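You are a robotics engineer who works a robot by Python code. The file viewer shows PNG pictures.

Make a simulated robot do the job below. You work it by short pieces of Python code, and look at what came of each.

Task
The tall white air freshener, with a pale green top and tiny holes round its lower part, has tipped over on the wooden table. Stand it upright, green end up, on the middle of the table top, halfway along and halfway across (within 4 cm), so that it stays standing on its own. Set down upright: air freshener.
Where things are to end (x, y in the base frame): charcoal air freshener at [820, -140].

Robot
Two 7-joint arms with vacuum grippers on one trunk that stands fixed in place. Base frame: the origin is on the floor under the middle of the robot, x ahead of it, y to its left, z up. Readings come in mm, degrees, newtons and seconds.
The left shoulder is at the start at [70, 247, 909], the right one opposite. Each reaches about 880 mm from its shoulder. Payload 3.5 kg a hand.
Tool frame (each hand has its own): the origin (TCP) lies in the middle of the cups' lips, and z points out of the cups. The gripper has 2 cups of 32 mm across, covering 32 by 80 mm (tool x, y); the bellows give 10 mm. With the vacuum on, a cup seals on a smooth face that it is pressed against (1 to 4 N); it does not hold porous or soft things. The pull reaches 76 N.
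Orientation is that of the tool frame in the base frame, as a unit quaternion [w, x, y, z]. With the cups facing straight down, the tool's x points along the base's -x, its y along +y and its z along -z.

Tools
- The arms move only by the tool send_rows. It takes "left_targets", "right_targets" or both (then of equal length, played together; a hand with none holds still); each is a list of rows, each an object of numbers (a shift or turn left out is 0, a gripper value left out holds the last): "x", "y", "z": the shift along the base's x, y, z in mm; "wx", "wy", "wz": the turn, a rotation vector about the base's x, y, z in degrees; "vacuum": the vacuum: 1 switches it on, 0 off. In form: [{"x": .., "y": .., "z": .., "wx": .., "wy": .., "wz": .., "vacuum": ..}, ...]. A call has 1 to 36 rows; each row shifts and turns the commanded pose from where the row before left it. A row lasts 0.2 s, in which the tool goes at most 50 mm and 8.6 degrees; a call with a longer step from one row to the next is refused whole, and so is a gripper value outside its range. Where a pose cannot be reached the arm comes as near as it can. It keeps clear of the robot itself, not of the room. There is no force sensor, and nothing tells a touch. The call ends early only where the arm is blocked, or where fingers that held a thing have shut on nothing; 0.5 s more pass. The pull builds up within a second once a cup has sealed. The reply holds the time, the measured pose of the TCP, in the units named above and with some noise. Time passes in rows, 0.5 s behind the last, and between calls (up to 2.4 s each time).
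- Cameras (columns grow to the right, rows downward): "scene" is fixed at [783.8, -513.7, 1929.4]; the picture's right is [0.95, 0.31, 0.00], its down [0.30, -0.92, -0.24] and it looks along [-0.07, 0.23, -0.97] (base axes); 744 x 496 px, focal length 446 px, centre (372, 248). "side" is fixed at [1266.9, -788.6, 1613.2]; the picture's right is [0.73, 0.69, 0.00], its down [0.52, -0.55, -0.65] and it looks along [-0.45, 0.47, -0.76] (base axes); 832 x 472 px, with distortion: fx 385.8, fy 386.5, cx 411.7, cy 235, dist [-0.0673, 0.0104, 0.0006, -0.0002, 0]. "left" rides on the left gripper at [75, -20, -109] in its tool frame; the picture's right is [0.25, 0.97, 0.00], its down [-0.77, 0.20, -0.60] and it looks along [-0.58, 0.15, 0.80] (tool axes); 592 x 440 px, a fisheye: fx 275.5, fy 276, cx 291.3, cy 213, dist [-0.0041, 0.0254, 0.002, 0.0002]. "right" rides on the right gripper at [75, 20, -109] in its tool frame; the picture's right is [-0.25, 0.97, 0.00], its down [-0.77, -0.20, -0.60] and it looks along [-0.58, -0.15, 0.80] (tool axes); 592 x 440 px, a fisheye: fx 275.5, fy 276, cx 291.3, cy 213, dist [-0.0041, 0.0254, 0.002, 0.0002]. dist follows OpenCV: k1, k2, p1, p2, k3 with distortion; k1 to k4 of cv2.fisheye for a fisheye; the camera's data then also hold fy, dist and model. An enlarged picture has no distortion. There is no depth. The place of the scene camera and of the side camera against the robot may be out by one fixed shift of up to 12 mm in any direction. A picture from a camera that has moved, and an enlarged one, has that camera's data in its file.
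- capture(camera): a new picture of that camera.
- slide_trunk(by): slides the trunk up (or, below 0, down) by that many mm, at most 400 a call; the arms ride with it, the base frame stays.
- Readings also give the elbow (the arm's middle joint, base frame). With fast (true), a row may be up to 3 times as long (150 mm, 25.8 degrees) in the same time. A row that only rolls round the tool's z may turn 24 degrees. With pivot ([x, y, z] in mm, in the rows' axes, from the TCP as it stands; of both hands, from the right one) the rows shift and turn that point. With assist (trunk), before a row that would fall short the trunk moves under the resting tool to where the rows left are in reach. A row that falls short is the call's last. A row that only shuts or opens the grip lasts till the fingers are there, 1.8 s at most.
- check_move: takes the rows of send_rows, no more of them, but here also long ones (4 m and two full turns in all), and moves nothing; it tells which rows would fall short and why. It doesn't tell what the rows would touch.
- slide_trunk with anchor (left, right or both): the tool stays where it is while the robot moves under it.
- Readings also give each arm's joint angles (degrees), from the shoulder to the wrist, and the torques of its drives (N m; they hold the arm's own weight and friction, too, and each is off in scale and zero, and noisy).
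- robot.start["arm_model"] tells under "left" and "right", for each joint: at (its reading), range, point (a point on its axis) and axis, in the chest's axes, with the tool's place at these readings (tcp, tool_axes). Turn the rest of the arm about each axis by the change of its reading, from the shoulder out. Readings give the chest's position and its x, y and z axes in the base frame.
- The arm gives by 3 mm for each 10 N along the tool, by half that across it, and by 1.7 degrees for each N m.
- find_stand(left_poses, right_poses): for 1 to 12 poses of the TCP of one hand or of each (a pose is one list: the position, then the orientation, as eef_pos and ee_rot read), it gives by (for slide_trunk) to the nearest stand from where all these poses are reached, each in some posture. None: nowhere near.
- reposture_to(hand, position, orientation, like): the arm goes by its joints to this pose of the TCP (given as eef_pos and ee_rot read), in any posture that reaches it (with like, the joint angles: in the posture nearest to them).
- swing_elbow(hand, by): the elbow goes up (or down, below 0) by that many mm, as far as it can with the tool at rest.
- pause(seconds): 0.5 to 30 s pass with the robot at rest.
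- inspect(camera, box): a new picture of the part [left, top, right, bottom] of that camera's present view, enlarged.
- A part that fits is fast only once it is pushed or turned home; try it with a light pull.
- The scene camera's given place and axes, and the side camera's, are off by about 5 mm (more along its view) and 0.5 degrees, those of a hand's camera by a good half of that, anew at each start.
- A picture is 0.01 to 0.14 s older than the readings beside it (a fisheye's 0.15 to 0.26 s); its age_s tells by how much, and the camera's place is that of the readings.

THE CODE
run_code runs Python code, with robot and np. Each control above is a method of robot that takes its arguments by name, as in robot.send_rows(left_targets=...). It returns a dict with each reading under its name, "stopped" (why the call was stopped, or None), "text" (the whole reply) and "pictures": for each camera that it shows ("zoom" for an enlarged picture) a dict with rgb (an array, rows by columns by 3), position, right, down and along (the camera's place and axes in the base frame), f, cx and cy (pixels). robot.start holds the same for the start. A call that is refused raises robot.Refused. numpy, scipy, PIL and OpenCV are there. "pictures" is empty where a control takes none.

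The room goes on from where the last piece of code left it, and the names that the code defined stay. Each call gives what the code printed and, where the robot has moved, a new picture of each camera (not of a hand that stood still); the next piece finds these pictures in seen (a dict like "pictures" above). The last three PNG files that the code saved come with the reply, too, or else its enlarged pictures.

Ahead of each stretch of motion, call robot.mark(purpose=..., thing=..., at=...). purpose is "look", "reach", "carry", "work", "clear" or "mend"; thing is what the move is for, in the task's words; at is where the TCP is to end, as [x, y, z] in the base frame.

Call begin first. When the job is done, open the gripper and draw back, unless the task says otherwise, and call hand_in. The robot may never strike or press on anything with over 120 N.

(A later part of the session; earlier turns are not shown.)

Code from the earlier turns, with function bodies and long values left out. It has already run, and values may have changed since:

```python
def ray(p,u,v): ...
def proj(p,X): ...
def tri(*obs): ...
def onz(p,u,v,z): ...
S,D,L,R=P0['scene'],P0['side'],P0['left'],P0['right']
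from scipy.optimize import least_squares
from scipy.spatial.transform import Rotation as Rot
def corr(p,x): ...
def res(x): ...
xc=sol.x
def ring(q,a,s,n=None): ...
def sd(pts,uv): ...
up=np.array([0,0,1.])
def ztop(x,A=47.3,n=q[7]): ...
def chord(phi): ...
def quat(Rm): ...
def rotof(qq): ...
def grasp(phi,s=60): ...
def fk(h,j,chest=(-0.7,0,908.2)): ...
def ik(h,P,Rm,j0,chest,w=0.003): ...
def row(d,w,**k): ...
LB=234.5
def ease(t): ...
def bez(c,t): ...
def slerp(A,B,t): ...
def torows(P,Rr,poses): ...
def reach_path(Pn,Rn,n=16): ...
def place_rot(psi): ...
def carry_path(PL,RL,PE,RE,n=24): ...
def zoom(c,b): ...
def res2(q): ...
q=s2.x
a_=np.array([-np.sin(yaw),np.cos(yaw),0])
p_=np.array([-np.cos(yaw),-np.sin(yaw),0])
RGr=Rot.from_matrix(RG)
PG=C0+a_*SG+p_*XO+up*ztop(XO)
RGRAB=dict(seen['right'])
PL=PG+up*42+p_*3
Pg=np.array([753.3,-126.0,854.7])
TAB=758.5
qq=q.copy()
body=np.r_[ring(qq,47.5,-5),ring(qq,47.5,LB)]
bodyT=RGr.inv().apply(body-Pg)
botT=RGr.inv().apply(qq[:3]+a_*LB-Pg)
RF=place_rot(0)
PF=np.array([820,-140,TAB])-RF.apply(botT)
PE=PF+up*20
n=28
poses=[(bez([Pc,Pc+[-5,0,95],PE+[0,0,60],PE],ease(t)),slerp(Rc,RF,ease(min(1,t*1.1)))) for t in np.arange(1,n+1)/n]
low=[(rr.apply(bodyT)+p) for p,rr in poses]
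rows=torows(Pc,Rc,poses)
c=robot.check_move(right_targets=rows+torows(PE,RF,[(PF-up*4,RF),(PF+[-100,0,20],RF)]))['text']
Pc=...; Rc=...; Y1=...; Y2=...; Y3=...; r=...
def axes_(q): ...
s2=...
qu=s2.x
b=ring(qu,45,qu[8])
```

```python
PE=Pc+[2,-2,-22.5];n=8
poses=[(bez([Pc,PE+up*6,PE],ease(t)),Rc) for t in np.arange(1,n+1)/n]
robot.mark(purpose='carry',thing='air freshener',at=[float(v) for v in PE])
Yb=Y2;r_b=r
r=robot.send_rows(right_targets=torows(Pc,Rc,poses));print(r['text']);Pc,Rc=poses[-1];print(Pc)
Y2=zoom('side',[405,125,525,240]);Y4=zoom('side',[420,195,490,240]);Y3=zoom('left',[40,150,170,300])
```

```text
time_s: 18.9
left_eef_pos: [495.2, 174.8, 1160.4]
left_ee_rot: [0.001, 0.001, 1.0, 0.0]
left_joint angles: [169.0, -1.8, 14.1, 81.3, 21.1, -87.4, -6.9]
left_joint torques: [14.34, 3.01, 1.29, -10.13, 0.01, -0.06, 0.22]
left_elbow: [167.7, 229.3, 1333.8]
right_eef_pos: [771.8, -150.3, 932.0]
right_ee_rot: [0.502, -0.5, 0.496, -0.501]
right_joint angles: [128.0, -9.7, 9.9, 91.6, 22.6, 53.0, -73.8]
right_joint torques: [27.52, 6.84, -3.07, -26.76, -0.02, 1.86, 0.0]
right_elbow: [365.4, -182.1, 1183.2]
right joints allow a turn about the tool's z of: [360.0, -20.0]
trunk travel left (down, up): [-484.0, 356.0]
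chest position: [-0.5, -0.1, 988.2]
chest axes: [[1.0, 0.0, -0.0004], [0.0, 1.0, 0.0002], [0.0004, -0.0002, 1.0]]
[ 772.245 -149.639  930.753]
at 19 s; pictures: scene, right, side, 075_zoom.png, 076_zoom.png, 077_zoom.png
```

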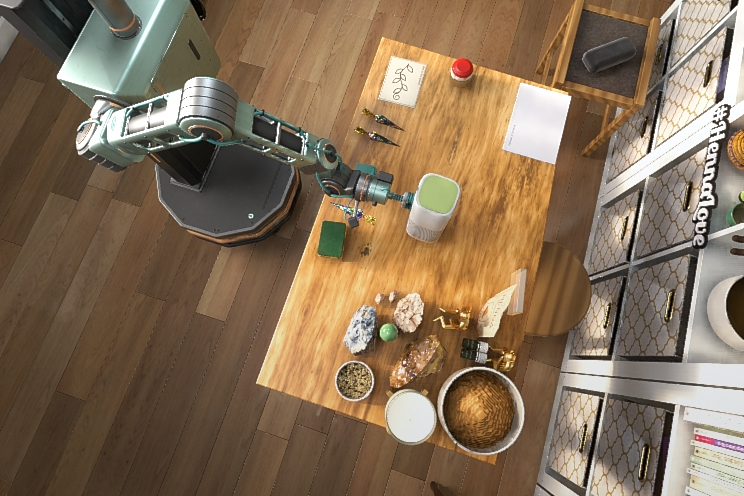

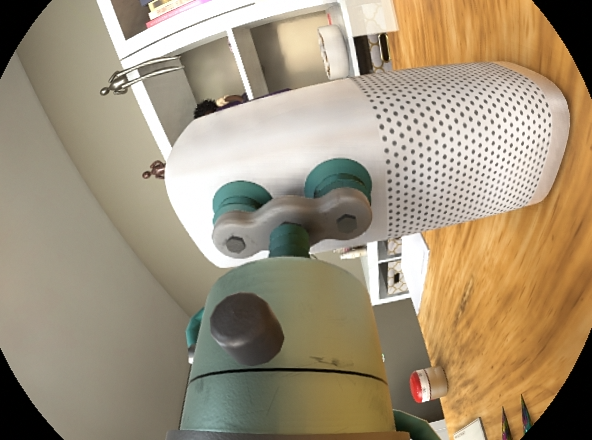

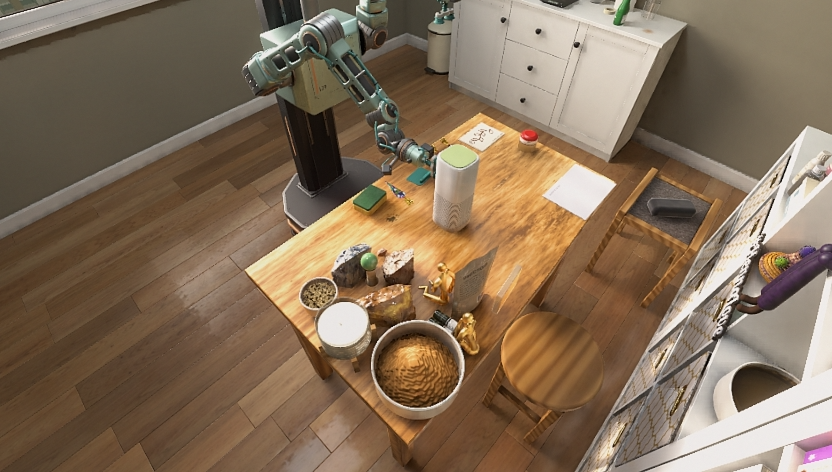

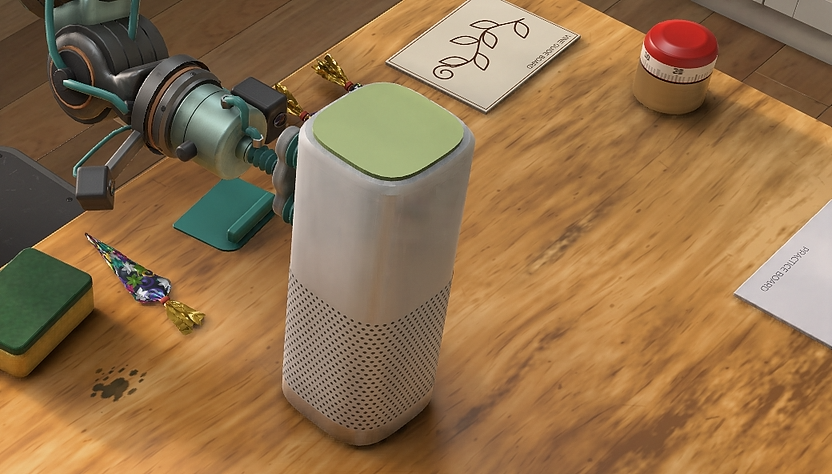

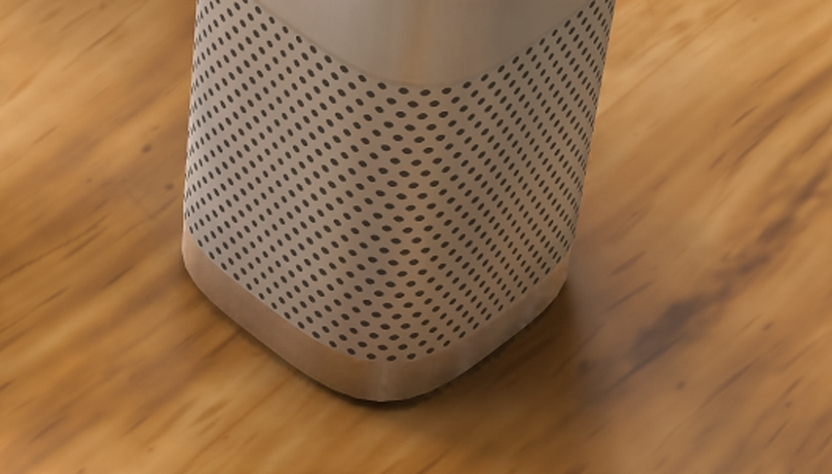

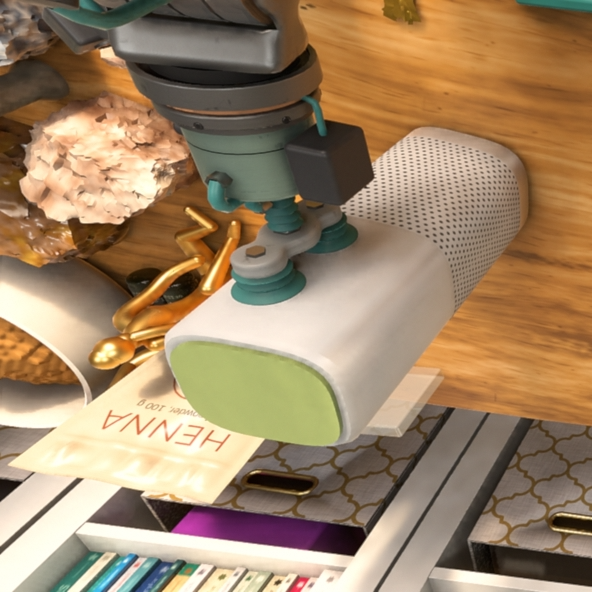

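```python
P1=Pc-up*1;PE=P1+[-130,-10,60];n=9
poses=[(bez([P1,P1+[-80,0,0],PE],ease(t)),Rc) for t in np.arange(1,n+1)/n]
back=torows(P1,Rc,poses);z0=[0]*3
rel=[row([0,0,-1],z0),row(z0,z0),row(z0,z0,vacuum=0)]+[row(z0,z0)]*4
c=robot.check_move(right_targets=rel+back)['text'];print(c)
if c.startswith('every'):
    robot.mark(purpose='clear',thing='air freshener',at=[float(v) for v in PE])
    r=robot.send_rows(right_targets=rel+back);print(r['text']);Pc=PE
    Y1=zoom('scene',[370,145,490,255]);Y2=zoom('side',[405,125,525,240])
```

```text
every row is in reach
time_s: 23.1
left_eef_pos: [495.2, 175.1, 1160.3]
left_ee_rot: [0.001, 0.001, 1.0, 0.0]
left_joint angles: [169.0, -1.8, 14.1, 81.4, 21.1, -87.4, -6.9]
left_joint torques: [14.54, 3.09, 1.14, -10.15, -0.02, -0.12, 0.21]
left_elbow: [167.7, 229.3, 1333.8]
right_eef_pos: [643.5, -159.5, 990.1]
right_ee_rot: [-0.501, 0.503, -0.498, 0.499]
right_joint angles: [144.6, -2.5, 23.7, 120.4, 45.0, 60.7, -61.4]
right_joint torques: [15.66, 2.1, 1.4, -4.42, 0.92, 0.85, -0.03]
right_elbow: [299.9, -220.4, 1261.6]
right joints allow a turn about the tool's z of: [360.0, -40.0]
trunk travel left (down, up): [-484.0, 356.0]
chest position: [-0.6, 0.1, 988.4]
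chest axes: [[1.0, 0.0, -0.0003], [0.0, 1.0, 0.0], [0.0003, 0.0, 1.0]]
at 23 s; pictures: scene, right, side, 081_zoom.png, 082_zoom.png
```

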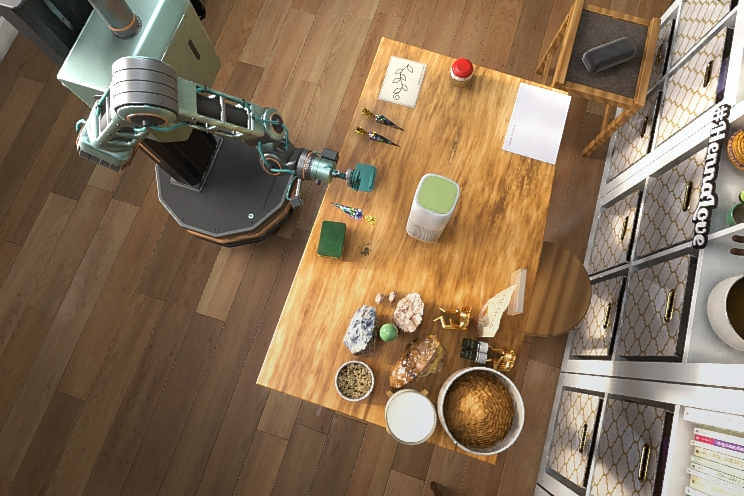

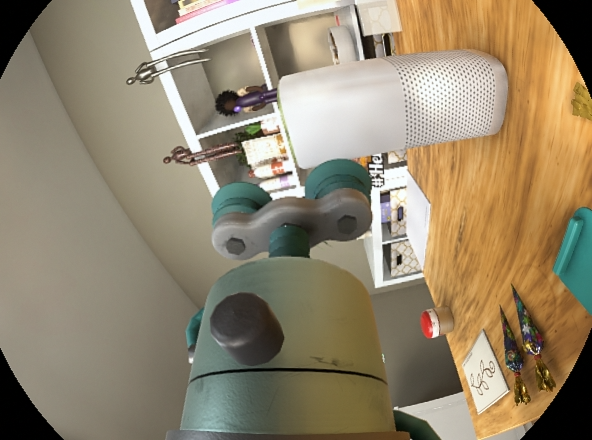

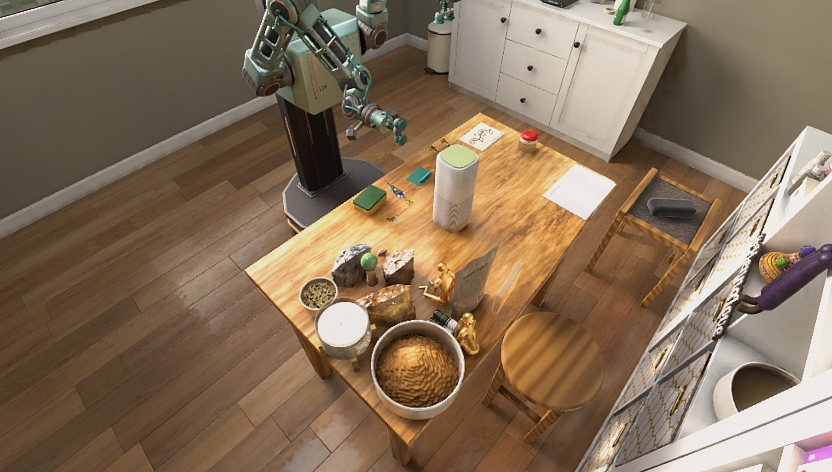

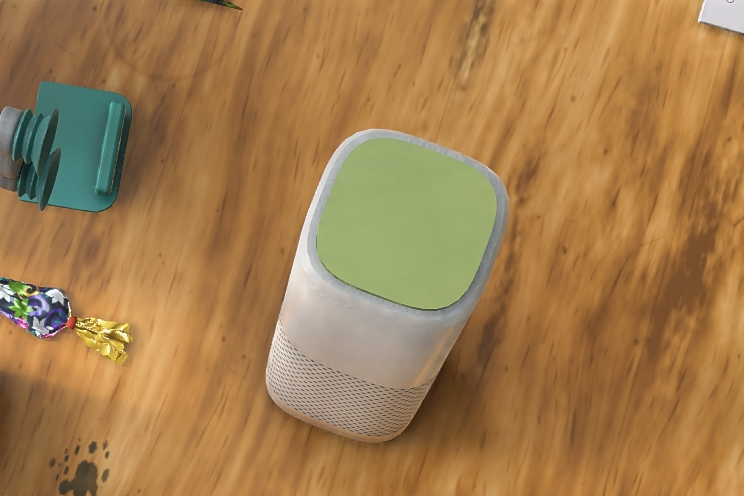

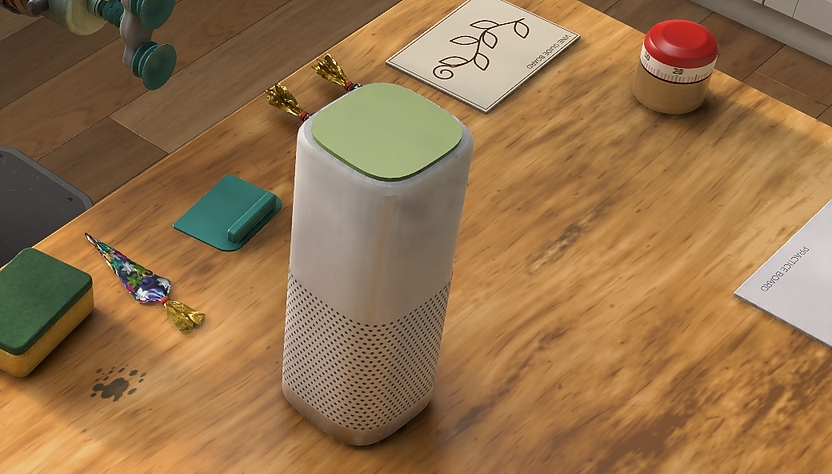

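```python
print('top centre',tri((corr(Y1,xc),407,223),(corr(Y2,xc),387,130)))
cs=np.array([onz(corr(S,xc),u,v,758.5) for u,v in[(383,38),(257,382),(572,92),(495,464)]]);print(cs.round(0),cs.mean(0).round(0))
```

```text
top centre (array([ 818.1, -138.7,  998.2]), [0.5, 0.5])
[[ 532.  393.  758.]
 [ 528. -660.  758.]
 [1116.  384.  758.]
 [1143. -664.  758.]] [ 830. -137.  758.]
at 23 s; pictures: none, as the robot has not moved
```

Request:
hand_in()

```text
Handed in.
```

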